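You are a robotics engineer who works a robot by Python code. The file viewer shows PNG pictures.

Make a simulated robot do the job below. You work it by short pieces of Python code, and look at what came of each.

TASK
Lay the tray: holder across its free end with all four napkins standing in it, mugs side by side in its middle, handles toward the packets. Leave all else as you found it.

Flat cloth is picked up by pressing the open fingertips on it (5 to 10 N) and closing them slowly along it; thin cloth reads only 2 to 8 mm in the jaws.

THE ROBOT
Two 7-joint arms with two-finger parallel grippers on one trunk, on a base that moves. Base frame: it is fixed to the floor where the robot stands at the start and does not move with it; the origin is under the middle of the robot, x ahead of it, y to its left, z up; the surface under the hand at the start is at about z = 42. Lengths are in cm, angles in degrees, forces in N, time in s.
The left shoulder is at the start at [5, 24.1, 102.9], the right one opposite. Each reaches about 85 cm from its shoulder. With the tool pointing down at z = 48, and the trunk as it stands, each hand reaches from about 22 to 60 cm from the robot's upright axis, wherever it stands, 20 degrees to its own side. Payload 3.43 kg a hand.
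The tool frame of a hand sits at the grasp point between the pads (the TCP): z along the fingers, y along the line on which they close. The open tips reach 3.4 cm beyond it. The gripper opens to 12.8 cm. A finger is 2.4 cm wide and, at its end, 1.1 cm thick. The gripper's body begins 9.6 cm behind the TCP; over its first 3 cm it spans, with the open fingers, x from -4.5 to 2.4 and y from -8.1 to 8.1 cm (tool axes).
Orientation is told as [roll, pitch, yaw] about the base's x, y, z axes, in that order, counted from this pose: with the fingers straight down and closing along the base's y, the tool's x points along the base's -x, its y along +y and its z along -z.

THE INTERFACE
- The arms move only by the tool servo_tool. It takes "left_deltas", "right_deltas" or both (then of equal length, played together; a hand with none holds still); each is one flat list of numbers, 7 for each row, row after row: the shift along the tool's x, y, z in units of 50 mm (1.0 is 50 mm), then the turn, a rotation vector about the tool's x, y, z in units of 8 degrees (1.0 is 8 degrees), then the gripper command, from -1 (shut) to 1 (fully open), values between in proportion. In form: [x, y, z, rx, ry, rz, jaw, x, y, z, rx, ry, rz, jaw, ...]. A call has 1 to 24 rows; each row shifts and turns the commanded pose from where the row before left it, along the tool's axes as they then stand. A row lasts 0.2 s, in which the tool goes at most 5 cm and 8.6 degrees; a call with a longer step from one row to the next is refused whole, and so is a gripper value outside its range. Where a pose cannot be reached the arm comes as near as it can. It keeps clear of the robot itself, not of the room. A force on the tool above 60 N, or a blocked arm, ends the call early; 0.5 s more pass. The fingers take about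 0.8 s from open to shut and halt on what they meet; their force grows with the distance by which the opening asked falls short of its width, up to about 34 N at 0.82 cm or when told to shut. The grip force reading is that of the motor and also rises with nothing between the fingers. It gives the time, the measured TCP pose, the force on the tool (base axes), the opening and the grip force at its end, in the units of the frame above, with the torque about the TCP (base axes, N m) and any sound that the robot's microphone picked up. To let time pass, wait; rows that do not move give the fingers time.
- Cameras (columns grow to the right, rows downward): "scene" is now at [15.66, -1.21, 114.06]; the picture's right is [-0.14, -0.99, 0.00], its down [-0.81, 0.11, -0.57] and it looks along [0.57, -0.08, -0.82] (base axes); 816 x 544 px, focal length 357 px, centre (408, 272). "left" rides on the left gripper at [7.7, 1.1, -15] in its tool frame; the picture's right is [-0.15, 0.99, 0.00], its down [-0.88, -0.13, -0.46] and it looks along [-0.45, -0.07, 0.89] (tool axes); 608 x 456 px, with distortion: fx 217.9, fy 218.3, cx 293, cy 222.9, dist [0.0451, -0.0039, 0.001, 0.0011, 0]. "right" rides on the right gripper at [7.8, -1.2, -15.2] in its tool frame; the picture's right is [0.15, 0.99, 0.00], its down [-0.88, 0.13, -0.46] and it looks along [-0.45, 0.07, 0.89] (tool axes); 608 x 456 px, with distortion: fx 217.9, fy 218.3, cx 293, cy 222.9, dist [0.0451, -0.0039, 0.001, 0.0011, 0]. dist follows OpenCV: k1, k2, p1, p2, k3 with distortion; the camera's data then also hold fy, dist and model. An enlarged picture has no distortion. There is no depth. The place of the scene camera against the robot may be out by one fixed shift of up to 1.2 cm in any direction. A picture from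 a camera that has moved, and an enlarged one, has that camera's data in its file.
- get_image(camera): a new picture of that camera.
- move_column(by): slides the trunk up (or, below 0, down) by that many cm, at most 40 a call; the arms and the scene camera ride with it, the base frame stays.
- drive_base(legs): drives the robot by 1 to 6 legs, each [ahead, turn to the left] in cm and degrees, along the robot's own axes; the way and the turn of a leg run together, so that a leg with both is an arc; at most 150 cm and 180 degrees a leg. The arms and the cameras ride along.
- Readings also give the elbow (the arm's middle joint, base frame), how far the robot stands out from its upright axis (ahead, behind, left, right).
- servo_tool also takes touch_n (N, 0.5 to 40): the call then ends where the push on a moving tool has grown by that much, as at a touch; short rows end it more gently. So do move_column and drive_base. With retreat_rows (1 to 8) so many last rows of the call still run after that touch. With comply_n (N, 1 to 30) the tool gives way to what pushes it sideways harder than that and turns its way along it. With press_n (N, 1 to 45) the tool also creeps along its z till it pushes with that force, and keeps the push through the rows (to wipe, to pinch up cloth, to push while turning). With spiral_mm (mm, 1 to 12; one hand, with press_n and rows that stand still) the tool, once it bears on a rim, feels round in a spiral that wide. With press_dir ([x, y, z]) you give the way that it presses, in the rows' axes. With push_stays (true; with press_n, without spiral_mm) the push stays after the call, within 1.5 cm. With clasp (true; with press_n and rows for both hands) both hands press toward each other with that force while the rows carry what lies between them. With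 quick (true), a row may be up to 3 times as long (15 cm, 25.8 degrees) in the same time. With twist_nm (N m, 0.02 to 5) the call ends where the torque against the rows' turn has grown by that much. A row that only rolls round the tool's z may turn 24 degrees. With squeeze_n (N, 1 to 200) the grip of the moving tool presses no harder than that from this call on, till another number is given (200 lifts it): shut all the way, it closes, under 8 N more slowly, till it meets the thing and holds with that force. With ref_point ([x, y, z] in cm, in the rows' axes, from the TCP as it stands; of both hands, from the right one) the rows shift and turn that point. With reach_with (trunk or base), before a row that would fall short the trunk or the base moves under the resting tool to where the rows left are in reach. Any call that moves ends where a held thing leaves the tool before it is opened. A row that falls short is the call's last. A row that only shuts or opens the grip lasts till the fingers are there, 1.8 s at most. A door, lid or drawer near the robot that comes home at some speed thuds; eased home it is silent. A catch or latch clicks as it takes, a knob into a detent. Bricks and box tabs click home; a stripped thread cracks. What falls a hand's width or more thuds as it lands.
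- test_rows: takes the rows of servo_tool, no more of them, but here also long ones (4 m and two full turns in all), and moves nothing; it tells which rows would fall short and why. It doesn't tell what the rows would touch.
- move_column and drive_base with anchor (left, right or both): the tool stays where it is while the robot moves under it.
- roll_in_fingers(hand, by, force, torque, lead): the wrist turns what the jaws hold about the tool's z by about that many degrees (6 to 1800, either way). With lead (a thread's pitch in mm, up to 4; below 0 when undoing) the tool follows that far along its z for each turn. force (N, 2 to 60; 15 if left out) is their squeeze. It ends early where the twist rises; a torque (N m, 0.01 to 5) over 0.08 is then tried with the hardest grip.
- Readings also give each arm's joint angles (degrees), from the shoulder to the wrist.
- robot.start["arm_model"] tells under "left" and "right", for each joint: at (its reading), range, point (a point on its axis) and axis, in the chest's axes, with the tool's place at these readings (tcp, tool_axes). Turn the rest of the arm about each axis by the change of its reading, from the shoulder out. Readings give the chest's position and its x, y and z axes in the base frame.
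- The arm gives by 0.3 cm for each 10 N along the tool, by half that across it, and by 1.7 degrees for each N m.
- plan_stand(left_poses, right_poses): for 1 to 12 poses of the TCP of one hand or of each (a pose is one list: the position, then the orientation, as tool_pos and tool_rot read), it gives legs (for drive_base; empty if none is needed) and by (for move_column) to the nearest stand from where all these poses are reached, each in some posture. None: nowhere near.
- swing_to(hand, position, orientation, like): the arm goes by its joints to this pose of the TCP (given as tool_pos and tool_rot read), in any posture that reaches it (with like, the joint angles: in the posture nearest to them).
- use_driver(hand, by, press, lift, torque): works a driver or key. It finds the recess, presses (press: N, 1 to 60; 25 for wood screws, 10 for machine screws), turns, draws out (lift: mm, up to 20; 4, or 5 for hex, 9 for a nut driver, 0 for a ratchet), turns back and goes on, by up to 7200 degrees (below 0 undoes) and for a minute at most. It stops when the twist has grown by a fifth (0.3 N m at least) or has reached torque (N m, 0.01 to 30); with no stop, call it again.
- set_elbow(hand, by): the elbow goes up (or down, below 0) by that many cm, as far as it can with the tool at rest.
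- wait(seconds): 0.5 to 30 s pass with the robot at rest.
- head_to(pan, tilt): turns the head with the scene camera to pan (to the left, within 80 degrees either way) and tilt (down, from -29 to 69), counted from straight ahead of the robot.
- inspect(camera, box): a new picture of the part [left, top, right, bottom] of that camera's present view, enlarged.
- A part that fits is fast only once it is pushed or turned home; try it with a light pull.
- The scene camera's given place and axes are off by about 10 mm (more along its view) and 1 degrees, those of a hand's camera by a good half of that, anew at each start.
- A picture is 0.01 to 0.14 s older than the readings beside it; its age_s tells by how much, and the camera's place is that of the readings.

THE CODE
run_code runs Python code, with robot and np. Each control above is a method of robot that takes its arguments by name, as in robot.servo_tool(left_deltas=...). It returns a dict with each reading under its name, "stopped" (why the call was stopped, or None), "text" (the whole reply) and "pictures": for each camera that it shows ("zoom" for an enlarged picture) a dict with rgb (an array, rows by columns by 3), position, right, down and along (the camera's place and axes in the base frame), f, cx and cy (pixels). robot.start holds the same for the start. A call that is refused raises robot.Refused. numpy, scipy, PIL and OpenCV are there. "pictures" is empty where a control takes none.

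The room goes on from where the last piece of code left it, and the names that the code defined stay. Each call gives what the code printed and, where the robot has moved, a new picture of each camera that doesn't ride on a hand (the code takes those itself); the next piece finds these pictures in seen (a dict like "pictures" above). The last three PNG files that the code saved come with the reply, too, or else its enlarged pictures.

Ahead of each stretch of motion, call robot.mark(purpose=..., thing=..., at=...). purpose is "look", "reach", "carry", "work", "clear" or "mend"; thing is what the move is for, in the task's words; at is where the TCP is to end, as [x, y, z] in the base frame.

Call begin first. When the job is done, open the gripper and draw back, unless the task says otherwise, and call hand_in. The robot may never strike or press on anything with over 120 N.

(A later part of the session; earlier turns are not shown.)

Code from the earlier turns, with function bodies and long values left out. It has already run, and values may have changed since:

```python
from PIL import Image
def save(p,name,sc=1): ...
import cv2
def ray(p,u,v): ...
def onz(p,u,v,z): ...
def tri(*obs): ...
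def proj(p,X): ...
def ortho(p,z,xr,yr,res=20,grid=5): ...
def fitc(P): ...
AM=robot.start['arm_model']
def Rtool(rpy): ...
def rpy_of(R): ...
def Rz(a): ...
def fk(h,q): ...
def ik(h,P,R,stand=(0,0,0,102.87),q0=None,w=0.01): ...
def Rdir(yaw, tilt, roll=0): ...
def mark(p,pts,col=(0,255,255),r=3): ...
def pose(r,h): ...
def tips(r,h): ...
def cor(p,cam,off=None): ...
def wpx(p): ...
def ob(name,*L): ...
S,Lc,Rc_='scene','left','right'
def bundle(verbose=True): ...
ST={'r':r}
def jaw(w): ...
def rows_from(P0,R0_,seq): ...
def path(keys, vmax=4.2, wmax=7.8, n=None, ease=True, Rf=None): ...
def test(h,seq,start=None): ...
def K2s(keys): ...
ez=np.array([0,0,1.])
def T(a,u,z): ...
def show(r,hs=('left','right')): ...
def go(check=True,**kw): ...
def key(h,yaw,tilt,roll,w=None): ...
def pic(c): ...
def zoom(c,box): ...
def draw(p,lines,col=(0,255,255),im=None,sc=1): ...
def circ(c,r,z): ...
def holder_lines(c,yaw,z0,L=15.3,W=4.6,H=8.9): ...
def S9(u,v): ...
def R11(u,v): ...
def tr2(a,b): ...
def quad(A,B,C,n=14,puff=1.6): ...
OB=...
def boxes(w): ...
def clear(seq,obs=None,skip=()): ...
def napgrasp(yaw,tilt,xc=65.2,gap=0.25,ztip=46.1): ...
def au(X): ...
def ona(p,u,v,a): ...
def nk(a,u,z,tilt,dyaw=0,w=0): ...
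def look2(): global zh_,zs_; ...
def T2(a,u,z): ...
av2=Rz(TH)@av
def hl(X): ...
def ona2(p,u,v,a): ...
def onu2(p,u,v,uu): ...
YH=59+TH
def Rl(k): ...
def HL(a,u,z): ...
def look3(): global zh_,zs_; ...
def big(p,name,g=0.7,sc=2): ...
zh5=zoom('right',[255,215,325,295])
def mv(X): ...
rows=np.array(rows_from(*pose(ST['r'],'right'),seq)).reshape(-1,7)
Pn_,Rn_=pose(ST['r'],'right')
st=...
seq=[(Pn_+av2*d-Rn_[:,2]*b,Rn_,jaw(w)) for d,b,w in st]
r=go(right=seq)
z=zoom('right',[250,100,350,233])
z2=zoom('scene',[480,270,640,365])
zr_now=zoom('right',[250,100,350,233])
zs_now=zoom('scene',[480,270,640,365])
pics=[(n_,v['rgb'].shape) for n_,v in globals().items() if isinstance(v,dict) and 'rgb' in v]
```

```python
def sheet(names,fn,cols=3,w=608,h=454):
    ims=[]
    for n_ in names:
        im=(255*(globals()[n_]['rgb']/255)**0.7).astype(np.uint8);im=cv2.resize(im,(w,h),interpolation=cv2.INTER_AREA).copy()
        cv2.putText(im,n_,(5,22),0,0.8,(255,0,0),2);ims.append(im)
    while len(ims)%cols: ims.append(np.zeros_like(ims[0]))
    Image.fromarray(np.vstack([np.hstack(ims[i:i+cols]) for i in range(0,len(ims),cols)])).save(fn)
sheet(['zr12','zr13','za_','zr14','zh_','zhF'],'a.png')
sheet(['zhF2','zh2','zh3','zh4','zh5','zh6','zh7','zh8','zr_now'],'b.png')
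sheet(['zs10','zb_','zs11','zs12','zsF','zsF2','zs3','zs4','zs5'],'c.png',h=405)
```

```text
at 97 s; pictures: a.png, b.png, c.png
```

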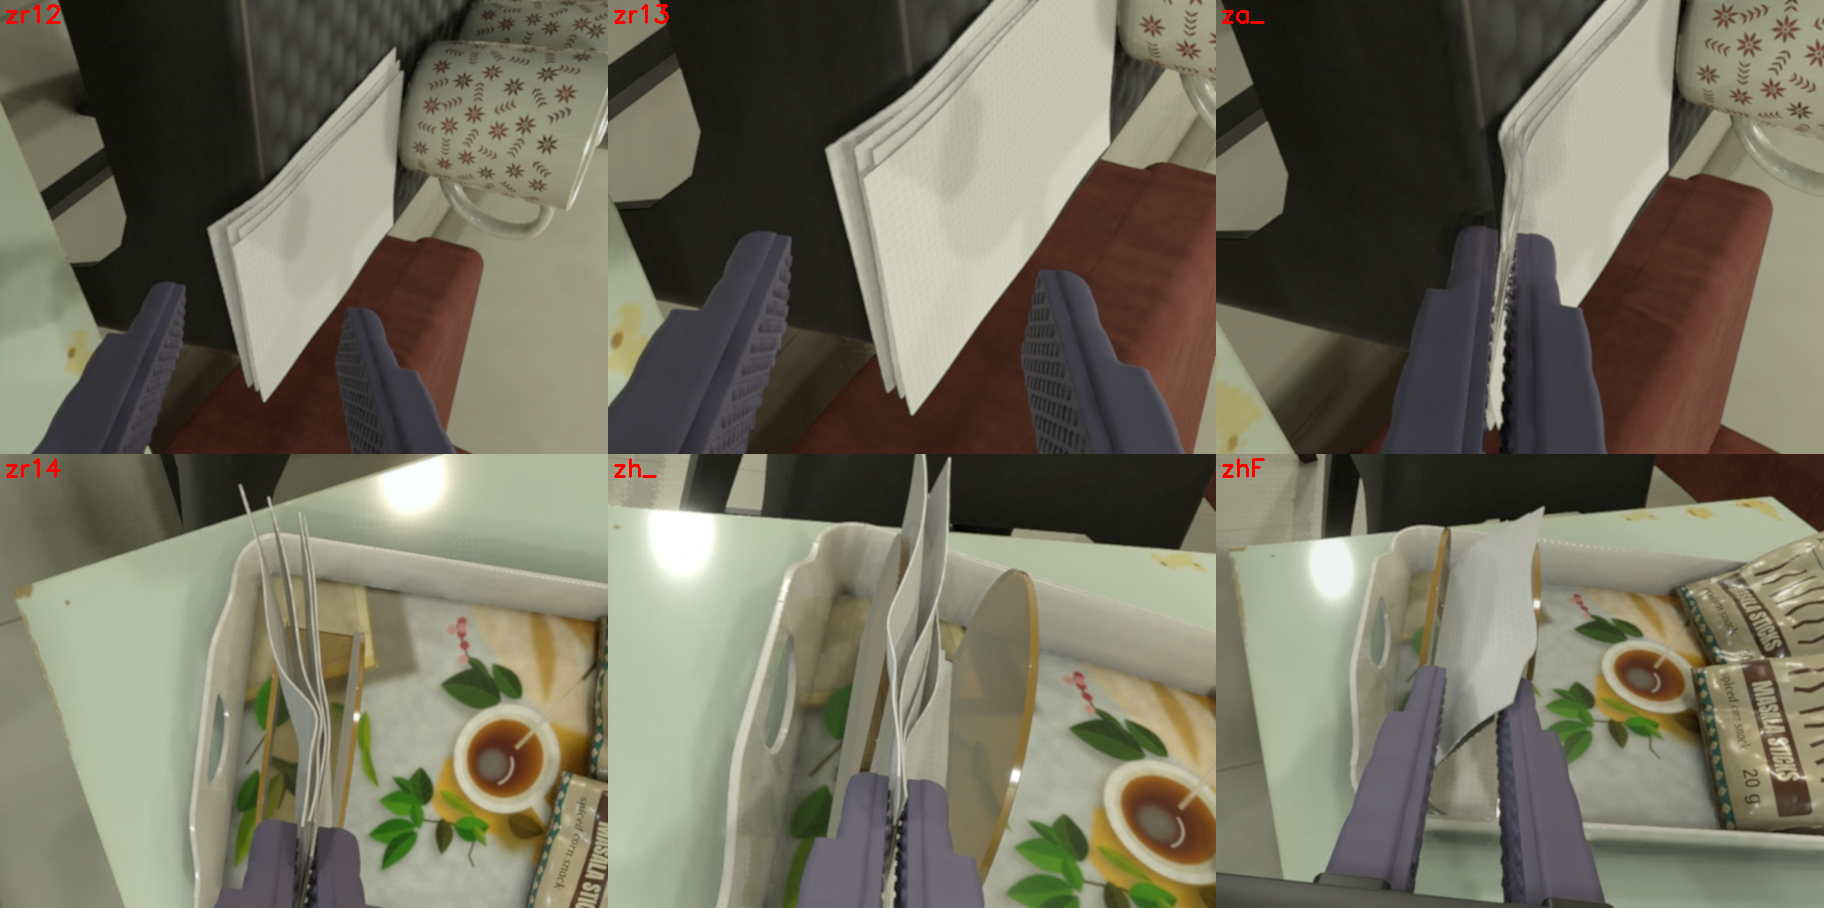

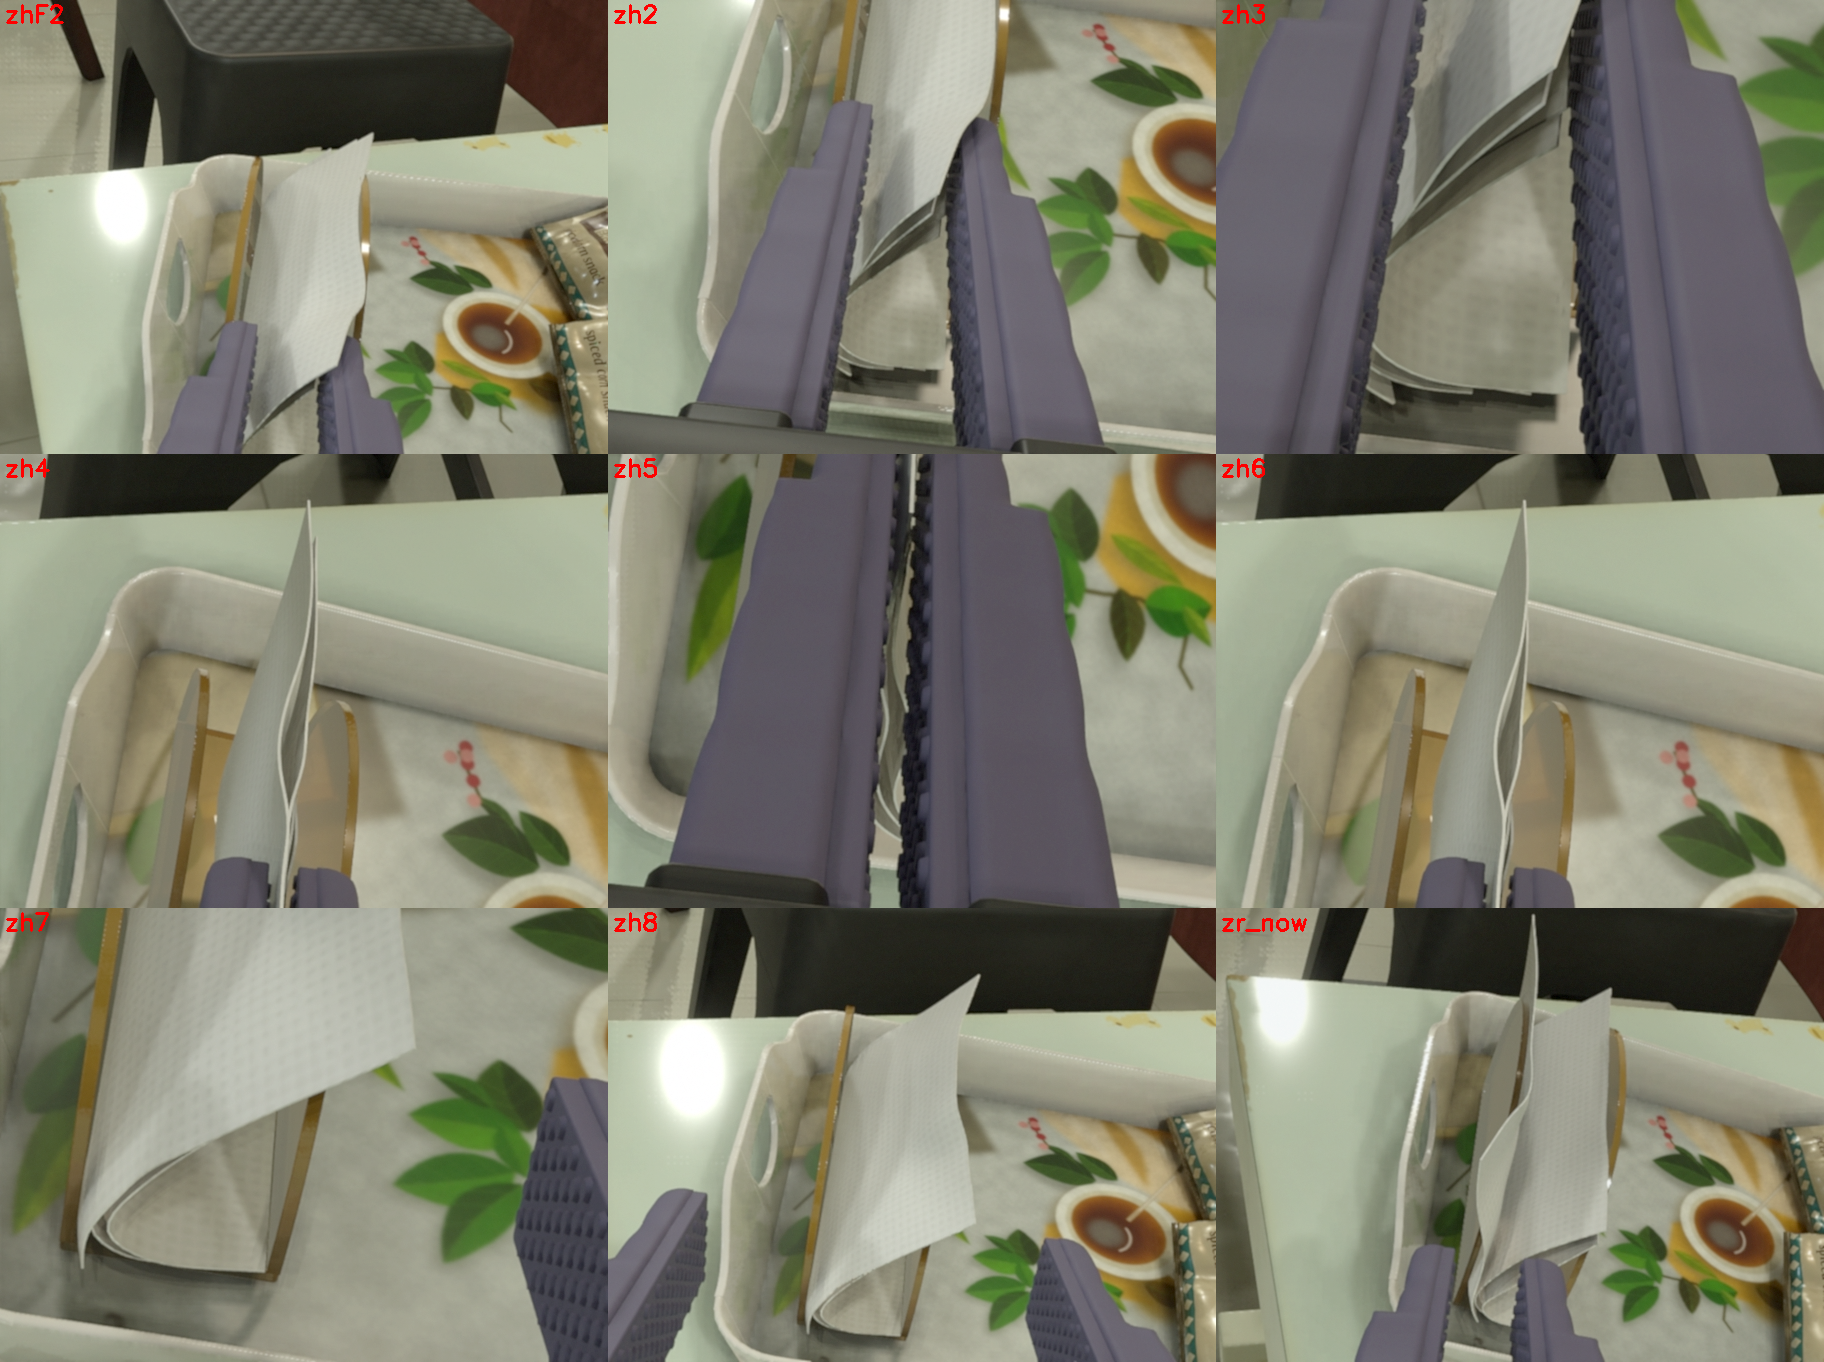

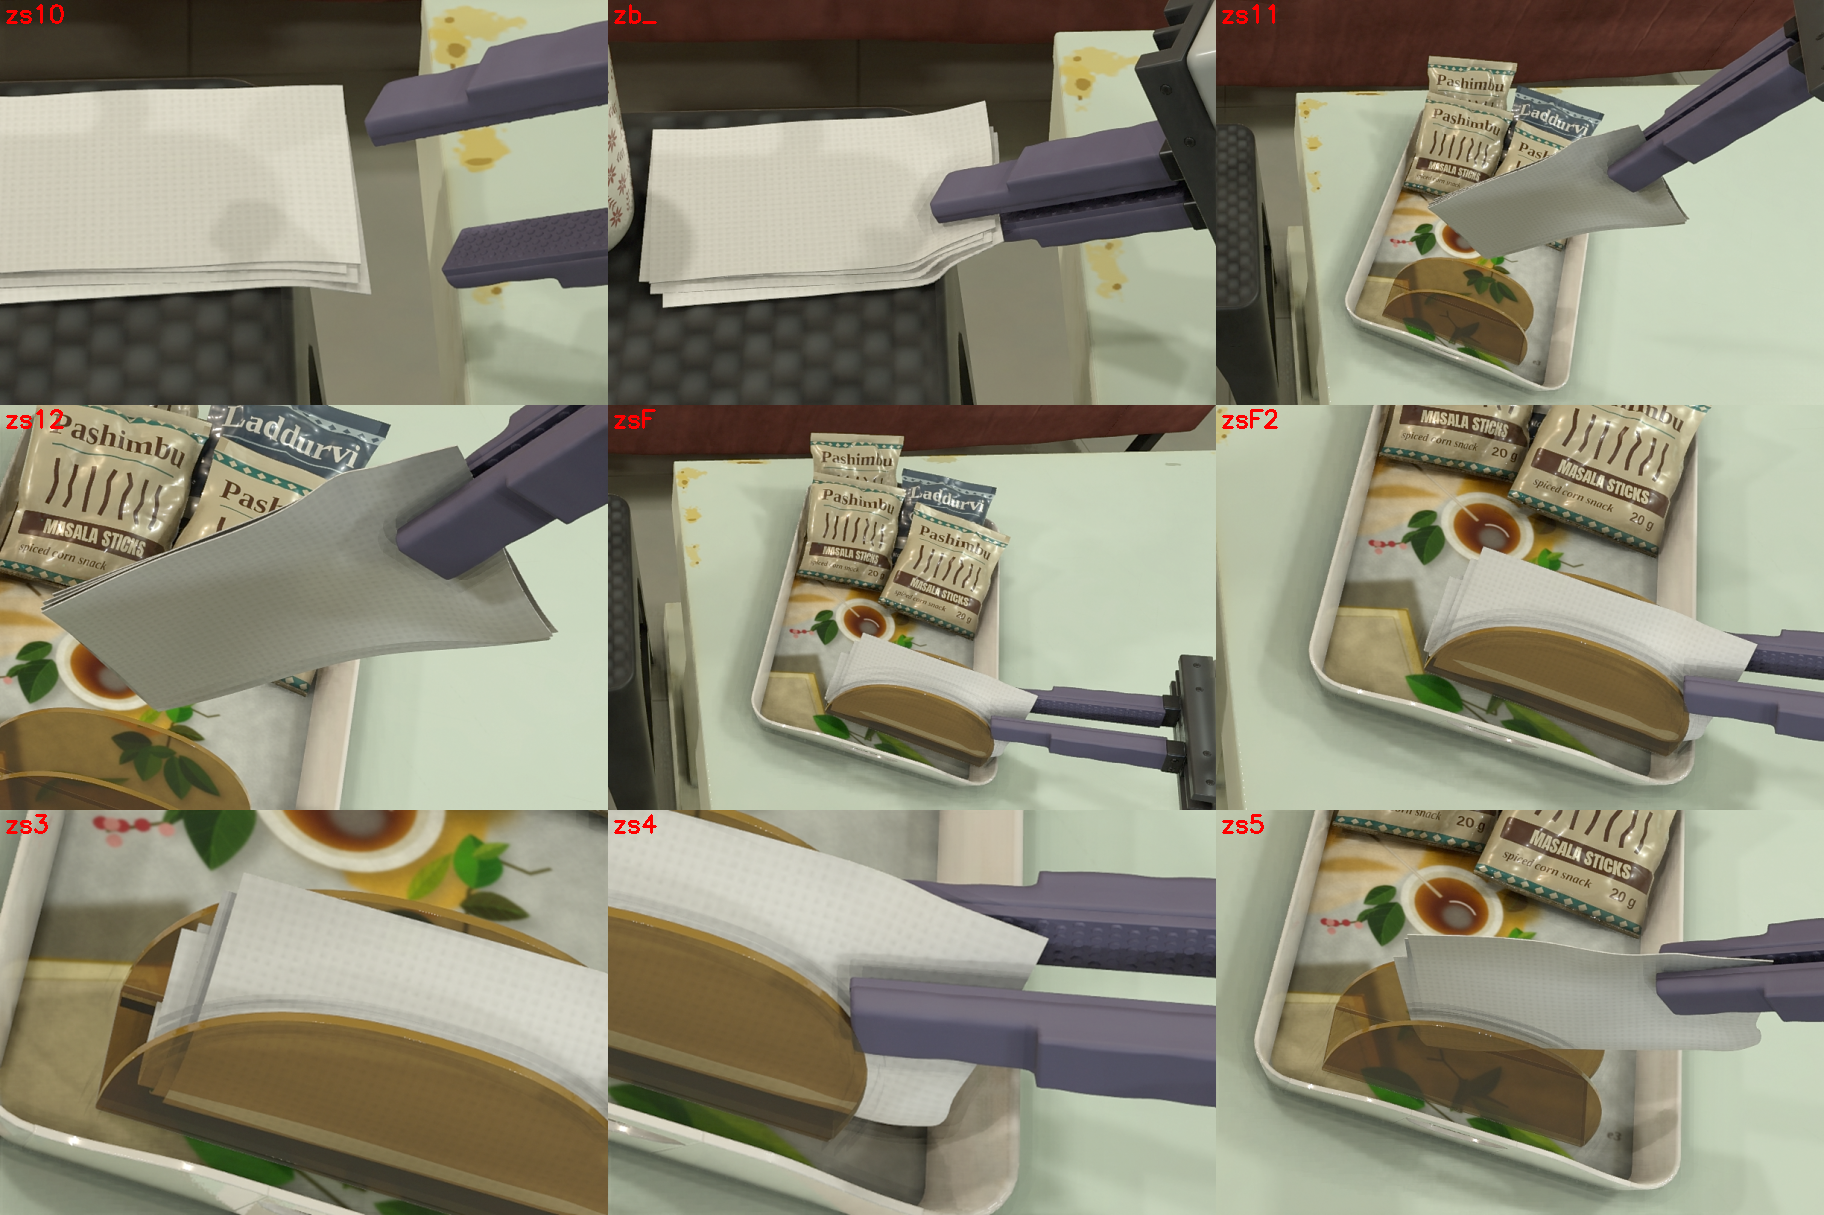

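```python
cs_=cor(zs_now,S); ch_=cor(zr_now,Rc_)
for nm,(a,b) in {'n2 TR':((1057,392),(625,515)),'n2 TL':((287,162),(632,128)),'n1 TR':((1120,585),(424,402)),'n1 TL':((307,296),(507,10))}.items():
    X,e=tri((cs_,a[0]/1.6,a[1]/1.6),(ch_,b[0]/1.6,b[1]/1.6)); print(nm,hl(X),e)
for nm,b in {'n3':(610,522),'n4':(608,538),'n1 bottom':(418,660),'bend':(420,635)}.items():
    for uu in (-7.5,-8.3): print(nm,uu,hl(onu2(ch_,b[0]/1.6,b[1]/1.6,uu)))
H_=np.array([hl(x) for x in OB['holder']]); 
for uu in np.arange(-8,0.1,1):
    m=np.abs(H_[:,1]-uu)<0.25
    if m.any(): print(uu,H_[m,2].max().round(2),H_[m,0].min().round(2),H_[m,0].max().round(2))
z=zoom('right',[280,180,330,230]); big(z,'zr.png',0.7,1.6)
big(zh5,'zh5.png',0.55,2)
```

```text
n2 TR [ 1.79 -8.09  7.85] [0.0, 0.0]
n2 TL [1.99 7.28 8.21] [0.01, 0.01]
n1 TR [-3.5  -8.4   9.85] [0.02, 0.02]
n1 TL [-2.71  6.72 10.59] [0.02, 0.02]
n3 -7.5 [ 1.81 -7.5   6.9 ]
n3 -8.3 [ 1.47 -8.3   7.72]
n4 -7.5 [ 1.98 -7.5   6.36]
n4 -8.3 [ 1.64 -8.3   7.19]
n1 bottom -7.5 [-1.02 -7.5  -0.32]
n1 bottom -8.3 [-1.24 -8.3   0.79]
bend -7.5 [-1.27 -7.5   0.84]
bend -8.3 [-1.48 -8.3   1.9 ]
-7.0 4.94 -2.3 2.3
-6.0 6.59 -2.3 2.3
-5.0 7.56 -2.3 2.3
-4.0 8.18 -2.3 2.3
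-3.0 8.59 -2.3 2.3
-2.0 8.94 -2.3 2.3
-1.0 9.08 -2.3 2.3
0.0 9.19 -2.3 2.3
at 97 s; pictures: zr.png, zh5.png
```

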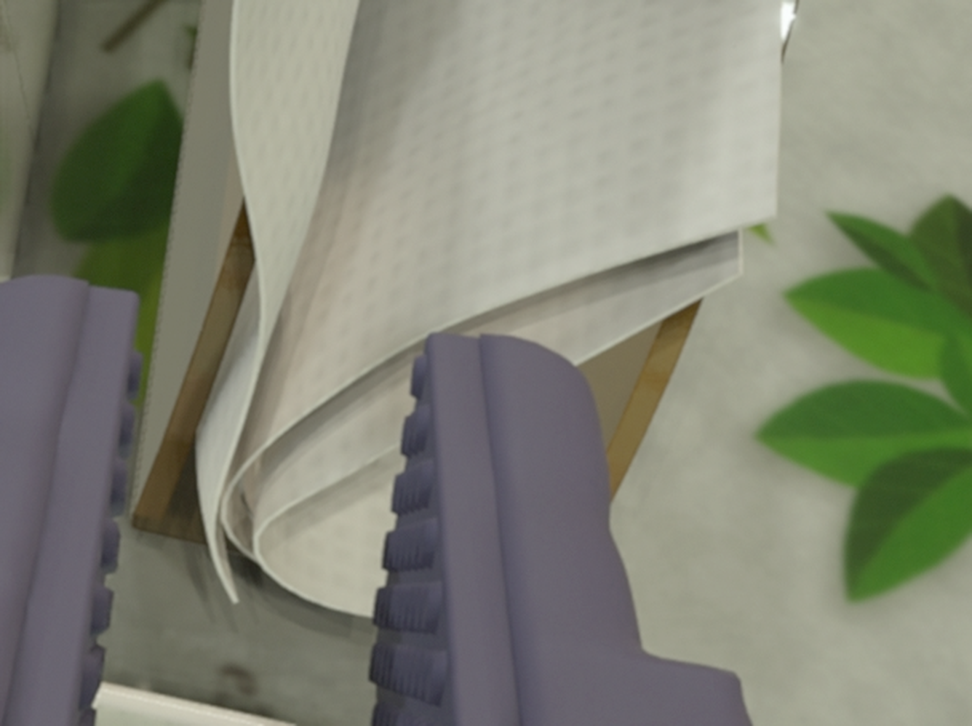

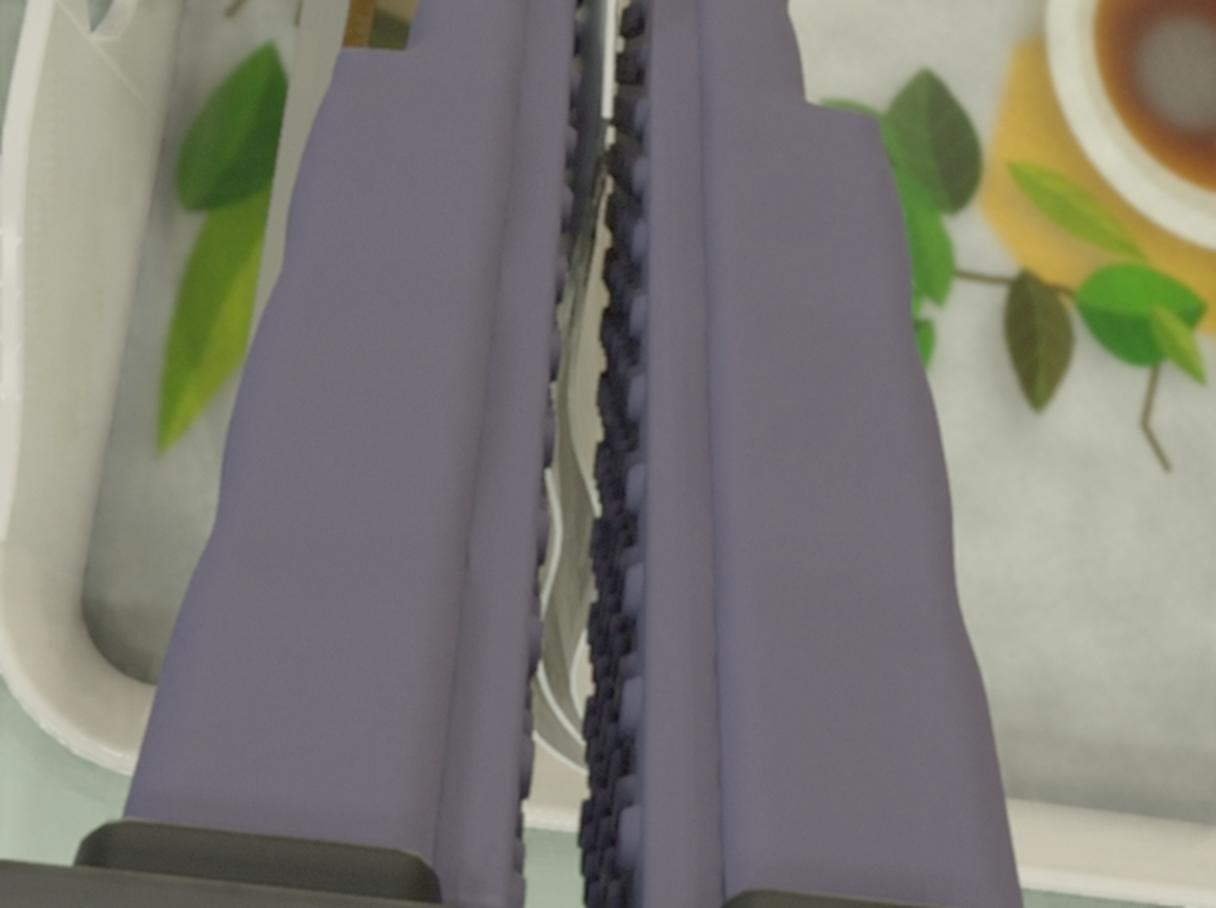

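```python
for a_ in ((225,220),(247,223),(180,345),(160,457)):
    print(a_,[hl(ona2(cs_,a_[0]/1.6,a_[1]/1.6,aa)) for aa in (1.9,)])
for nm,b in {'n3':(610,522),'n4':(608,538)}.items(): print(nm,hl(ona2(ch_,b[0]/1.6,b[1]/1.6,1.95)),hl(ona2(ch_,b[0]/1.6,b[1]/1.6,1.75)))
r=ST['r']; qR=np.array(r['right_joint angles']); qL=np.array(r['left_joint angles'])
print(AM['right']['range'],AM['left']['range'])
stand=(0.13,0.39,0.2,91.03)
for psi in (64,75,85,95):
  for C in ([38,-14,66],[40,-20,64],[36,-8,68]):
    C=np.array(C,float); d=np.array([np.cos(np.radians(psi)),np.sin(np.radians(psi)),0])
    PR=C-d*9.3+ez*5.5; PL=C-d*1.0
    print(psi,C,'R',ik('right',PR,Rdir(psi,62,180),stand,qR)[:2],'L',ik('left',PL,Rdir(psi-180,90,180),stand,qL)[:2],'L0',ik('left',PL,Rdir(psi-180,90,0),stand,qL)[:2])
```

```text
(225, 220) [array([1.9 , 7.98, 5.74])]
(247, 223) [array([1.9 , 7.54, 5.85])]
(180, 345) [array([1.9 , 7.8 , 0.42])]
(160, 457) [array([ 1.9 ,  7.17, -4.73])]
n3 [ 1.95 -7.16  6.56] [ 1.75 -7.64  7.04]
n4 [ 1.95 -7.57  6.43] [ 1.75 -8.04  6.92]
[[-66.0, 170.0], [-23.0, 147.0], [-147.0, 147.0], [2.0, 144.0], [-164.0, 164.0], [-115.0, 115.0], [-172.0, 172.0]] [[-66.0, 170.0], [-23.0, 147.0], [-147.0, 147.0], [2.0, 144.0], [-164.0, 164.0], [-115.0, 115.0], [-172.0, 172.0]]
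64 [ 38. -14.  66.] R (array([ 49., 105., -75., 134., -24.,  28., -91.]), 0.01) L (array([ 33.,   0., -40.,  68., 110., -80.,  94.]), 0.0) L0 (array([ 30.,  -4., -31.,  68., 101., -86., -85.]), 0.01)
64 [ 40. -20.  64.] R (array([ 59., 104., -85., 121., -21.,  39., -98.]), 0.0) L (array([ 39., -13., -35.,  46., 103., -82.,  85.]), 0.01) L0 (array([ 37., -15., -31.,  46.,  98., -84., -95.]), 0.01)
64 [36. -8. 68.] R (array([ 56., 101., -77., 142., -44.,  22., -67.]), 1.37) L (array([ 30.,  13., -41.,  83., 117., -78.,  98.]), 0.0) L0 (array([ 24.,   4., -28.,  83., 105., -88., -78.]), 0.01)
75 [ 38. -14.  66.] R (array([ 72.,  96., -91., 123., -32.,  45., -86.]), 0.01) L (array([ 26.,   5., -40.,  81., 107., -67.,  98.]), 0.0) L0 (array([ 22.,  -0., -32.,  81.,  99., -73., -80.]), 0.01)
75 [ 40. -20.  64.] R (array([ 73.,  95., -94., 109., -26.,  54., -96.]), 0.0) L (array([ 30.,  -7., -38.,  64., 102., -68.,  92.]), 0.0) L0 (array([ 28., -10., -33.,  64.,  97., -71., -88.]), 0.01)
75 [36. -8. 68.] R (array([ 74.,  95., -90., 134., -42.,  36., -70.]), 0.01) L (array([ 24.,  17., -40.,  94., 113., -65., 102.]), 0.0) L0 (array([ 17.,   8., -28.,  93., 102., -76., -75.]), 0.0)
85 [ 38. -14.  66.] R (array([  84.,   88., -100.,  112.,  -31.,   57.,  -90.]), 0.0) L (array([ 20.,   8., -40.,  90., 101., -55., 103.]), 0.0) L0 (array([ 16.,   3., -34.,  90.,  95., -61., -76.]), 0.01)
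85 [ 40. -20.  64.] R (array([  84.,   86., -103.,   99.,  -26.,   66.,  -99.]), 0.0) L (array([ 23.,  -4., -39.,  75.,  98., -56.,  96.]), 0.0) L0 (array([ 21.,  -6., -36.,  75.,  94., -59., -83.]), 0.01)
85 [36. -8. 68.] R (array([  87.,   87., -100.,  124.,  -36.,   47.,  -78.]), 0.01) L (array([ 17.,  19., -39., 102., 107., -54., 106.]), 0.0) L0 (array([ 12.,  11., -30., 102.,  98., -64., -72.]), 0.01)
95 [ 38. -14.  66.] R (array([  93.,   79., -108.,  102.,  -27.,   67.,  -96.]), 0.0) L (array([ 13.,   8., -39.,  98.,  91., -46., 108.]), 0.0) L0 (array([ 12.,   7., -38.,  98.,  91., -47., -72.]), 0.01)
95 [ 40. -20.  64.] R (array([  92.,   76., -111.,   87.,  -24.,   76., -105.]), 0.0) L (array([ 16.,  -3., -40.,  84.,  90., -45., 101.]), 0.0) L0 (array([ 53.,  14., -94.,  84.,  23.,  17.,  31.]), 0.01)
95 [36. -8. 68.] R (array([  96.,   78., -109.,  113.,  -29.,   57.,  -87.]), 0.0) L (array([ 10.,  20., -38., 110.,  97., -45., 111.]), 0.0) L0 (array([  7.,  15., -33., 110.,  93., -50., -68.]), 0.01)
at 97 s; pictures: none, as the robot has not moved
```

```python
Pn_,Rn_=pose(ST['r'],'right')
keys=[list(Pn_)+[YH+0.5,61.5,-9,1.75],
      list(HL(0.6,-13.6,9.8))+[YH+0.3,62,-1,3.0],
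      list(HL(1.05,-11.2,8.5))+[YH,62,0,3.0],
      list(HL(1.05,-9.55,7.62))+[YH,62,0,3.0]]
seq=path(keys,vmax=1.9,Rf=Rl)
print(len(seq),clear(seq))
robot.mark(purpose='mend',thing='napkins',at=[float(x) for x in seq[-1][0]])
r=go(right=seq)
print(hl(np.array(r['right_tool_pos'])))
z=zoom('right',[255,130,345,250]); big(z,'zr.png',0.7,1.6)
z2=zoom('scene',[540,290,660,370]); big(z2,'zs.png',0.7,1.4)
```

```text
8 {'packets': (10.63, 'fing+1', 7), 'rim': (3.45, 'tip-1', 7), 'table': (5.06, 'tip+1', 7), 'stool': (30.03, 'tip-1', 7), 'holder': (0.4, 'tip+1', 7), 'mugs': (49.4, 'tip+1', 7)}
t 100.5 stopped None chest [-0.02, -0.09, 91.03] base [0.13, 0.39, 0.2]
right [37.78, -38.33, 49.98] [0.6, 62.2, -115.7] F [-0.6, -0.1, 1.0] T [0.0, 0.01, 0.0] open 2.95 grip 0.0 q [58.1, 77.5, -115.3, 76.6, 10.3, 54.6, -141.7]
["right joints allow a turn about the tool's z of: [320.0, -30.0]"]
[ 1.18 -9.56  7.88]
at 101 s; pictures: scene, zr.png, zs.png
```

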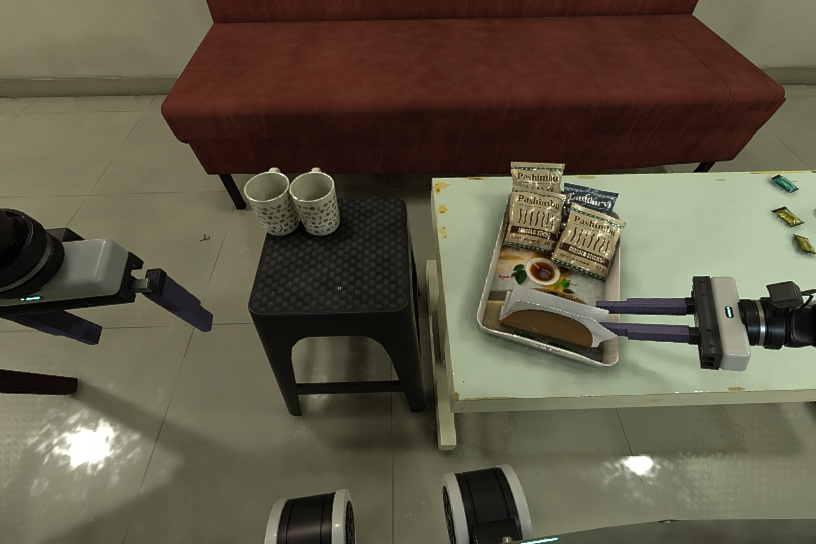

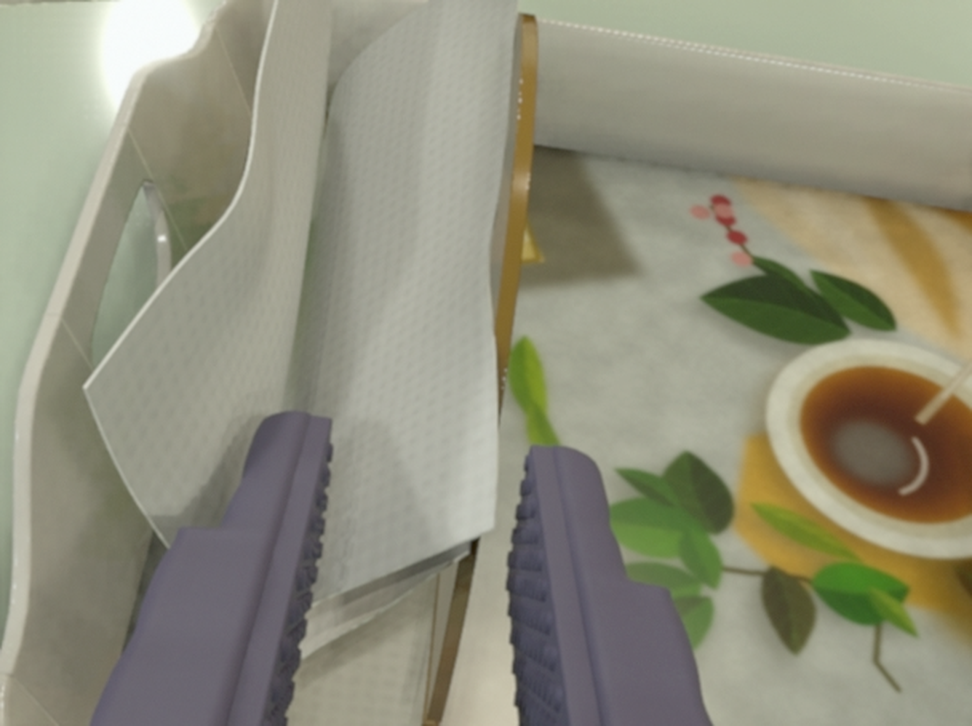

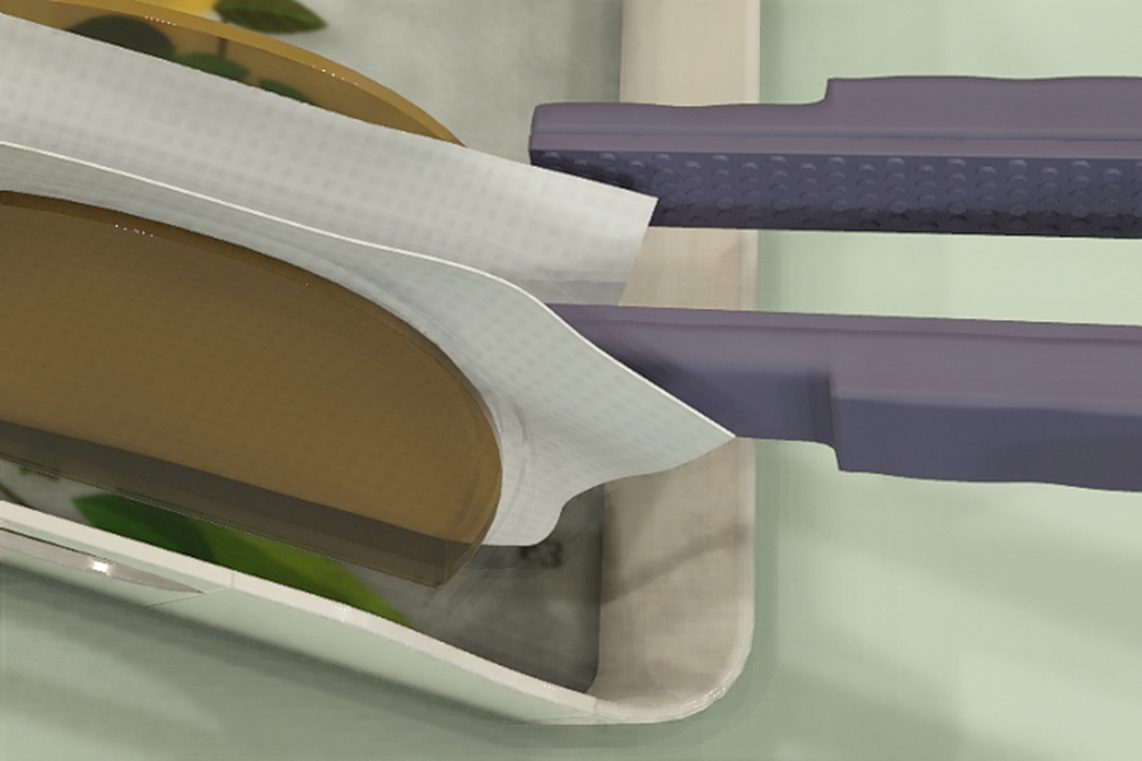

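```python
zq=zoom('right',[255,130,345,250]); cq=cor(zq,Rc_)
Pn_,Rn_=pose(ST['r'],'right')
for nm,(a,b) in {'n2':((494,528),(625,515)),'n3':((476,540),(610,522)),'n4':((469,557),(608,538))}.items():
    X,e=tri((cq,a[0]/1.6,a[1]/1.6),(ch_,b[0]/1.6,b[1]/1.6)); print(nm,hl(X),e,'tool',((X-Pn_)@Rn_).round(2))
z=zoom('right',[285,195,320,235]); big(z,'zr.png',0.7,1.6)
for du,dh in ((-9.55,7.6),(-9.45,7.5),(-9.4,7.4),(-9.5,7.3)):
    print(du,dh,clear([(HL(a_,du,dh),Rn_,jaw(w)) for a_,w in ((1.1,3),(0.9,2.5),(0.7,2.0),(0.5,1.5),(0.3,1.0))],skip=('packets','stool','mugs','table')))
```

```text
n2 [ 1.98 -7.78  7.45] [0.07, 0.07] tool [0.44 0.81 1.77]
n3 [ 1.77 -7.76  7.07] [0.08, 0.08] tool [0.12 0.59 1.97]
n4 [ 1.73 -8.1   6.97] [0.0, 0.0] tool [-0.13  0.55  1.71]
-9.55 7.6 {'rim': (3.51, 'tip-1', 0), 'holder': (0.29, 'tip+1', 1)}
-9.45 7.5 {'rim': (3.5, 'tip-1', 0), 'holder': (0.16, 'tip+1', 3)}
-9.4 7.4 {'rim': (3.5, 'tip-1', 0), 'holder': (0.07, 'tip+1', 3)}
-9.5 7.3 {'rim': (3.47, 'fing-1', 0), 'holder': (0.11, 'tip+1', 3)}
at 101 s; pictures: zr.png
```

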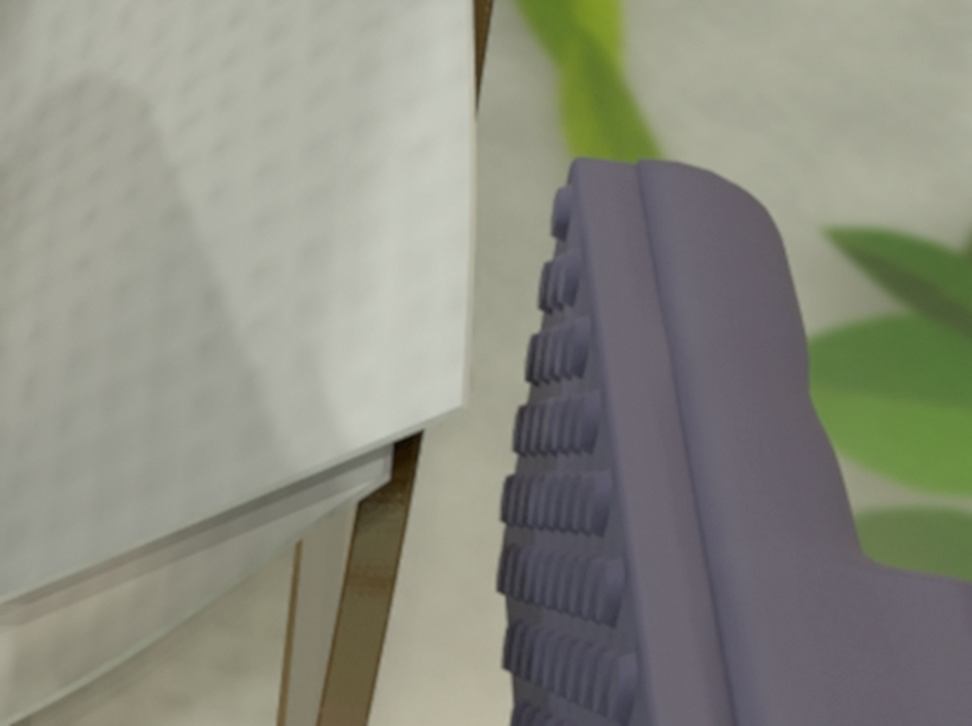

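```python
Rg=Rl([0,0,0,YH,62,0,0])
seq=[(HL(a_,-9.55,7.62),Rg,jaw(w)) for a_,w in ((1.1,2.2),(0.9,1.5),(0.6,0.9),(0.3,0.9),(0.1,0.9),(0.05,0.9))]
print(clear(seq,skip=('packets','stool','mugs','table')))
robot.mark(purpose='mend',thing='napkins',at=[float(x) for x in seq[-1][0]])
r=go(right=seq)
print(hl(np.array(r['right_tool_pos'])))
z=zoom('right',[255,130,345,250]); big(z,'zr.png',0.7,1.6)
z2=zoom('scene',[540,290,660,370]); big(z2,'zs.png',0.7,1.4)
```

```text
{'rim': (3.5, 'tip-1', 5), 'holder': (0.31, 'tip+1', 2)}
t 101.9 stopped None chest [-0.02, -0.09, 91.03] base [0.13, 0.39, 0.2]
right [36.65, -37.8, 49.53] [-0.3, 61.9, -117.0] F [0.4, -0.4, 0.3] T [0.03, -0.03, 0.0] open 1.15 grip 0.0 q [57.0, 78.6, -115.3, 79.1, 10.8, 53.0, -142.7]
["right joints allow a turn about the tool's z of: [320.0, -30.0]"]
[-0.07 -9.59  7.43]
at 102 s; pictures: scene, zr.png, zs.png
```

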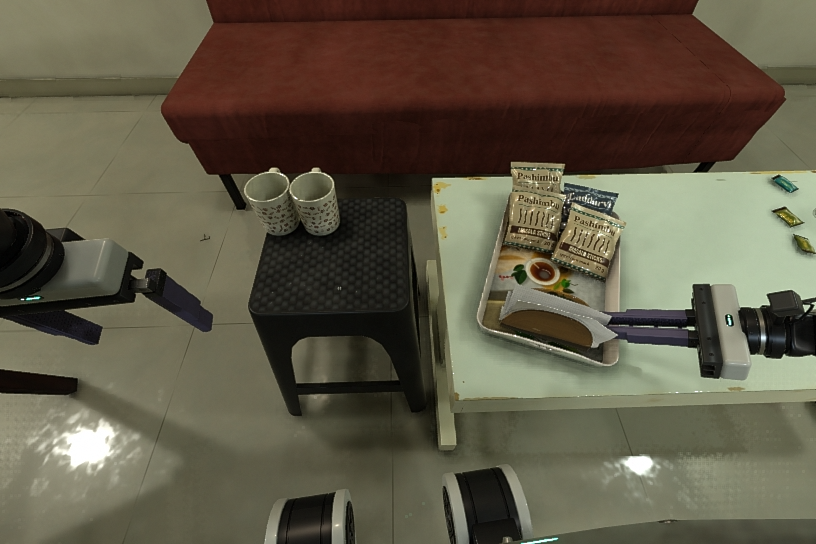

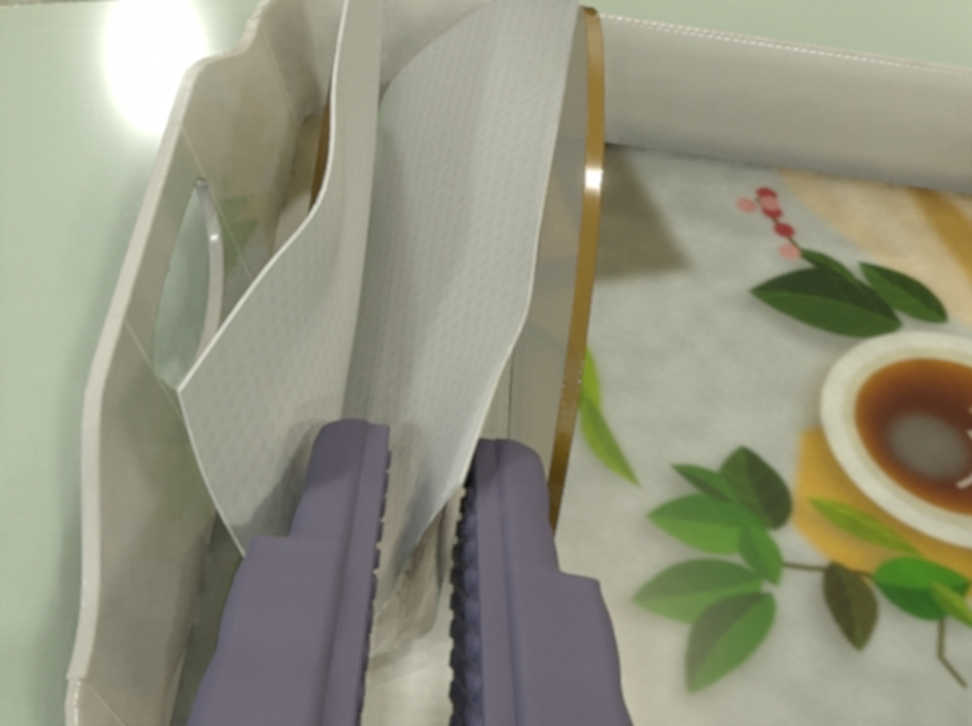

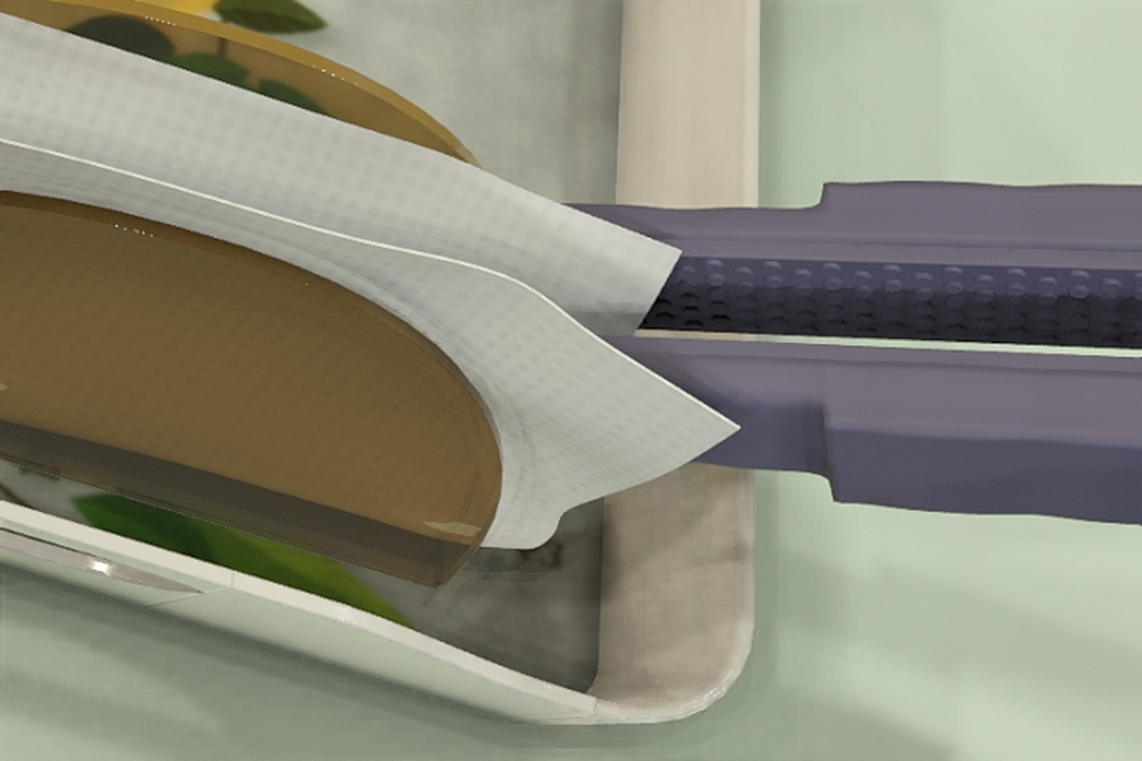

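```python
seq=[(HL(0.08,u_,7.5),Rg,jaw(w)) for u_,w in ((-9.2,0.9),(-8.6,0.9),(-8.1,0.9),(-8.1,0),(-8.1,0),(-8.1,0),(-8.1,0))]
print(clear(seq,skip=('packets','stool','mugs','table')))
robot.mark(purpose='mend',thing='napkins',at=[float(x) for x in seq[-1][0]])
r=go(right=seq)
print(hl(np.array(r['right_tool_pos'])))
z=zoom('right',[255,130,345,250]); big(z,'zr.png',0.7,1.6)
z2=zoom('scene',[480,270,640,365]); big(z2,'zs.png',0.7,1.4)
```

```text
{'rim': (3.52, 'fing-1', 2), 'holder': (0.37, 'tip+1', 2)}
t 104.6 stopped None chest [-0.02, -0.09, 91.03] base [0.13, 0.39, 0.2]
right [37.55, -36.74, 49.71] [-0.4, 61.9, -116.4] F [-0.3, -0.2, 0.9] T [0.01, -0.01, -0.02] open 0.33 grip 21.0 q [57.6, 77.7, -114.6, 80.0, 9.9, 51.5, -141.5]
["right joints allow a turn about the tool's z of: [320.0, -30.0]"]
[ 0.26 -8.24  7.61]
at 105 s; pictures: scene, zr.png, zs.png
```

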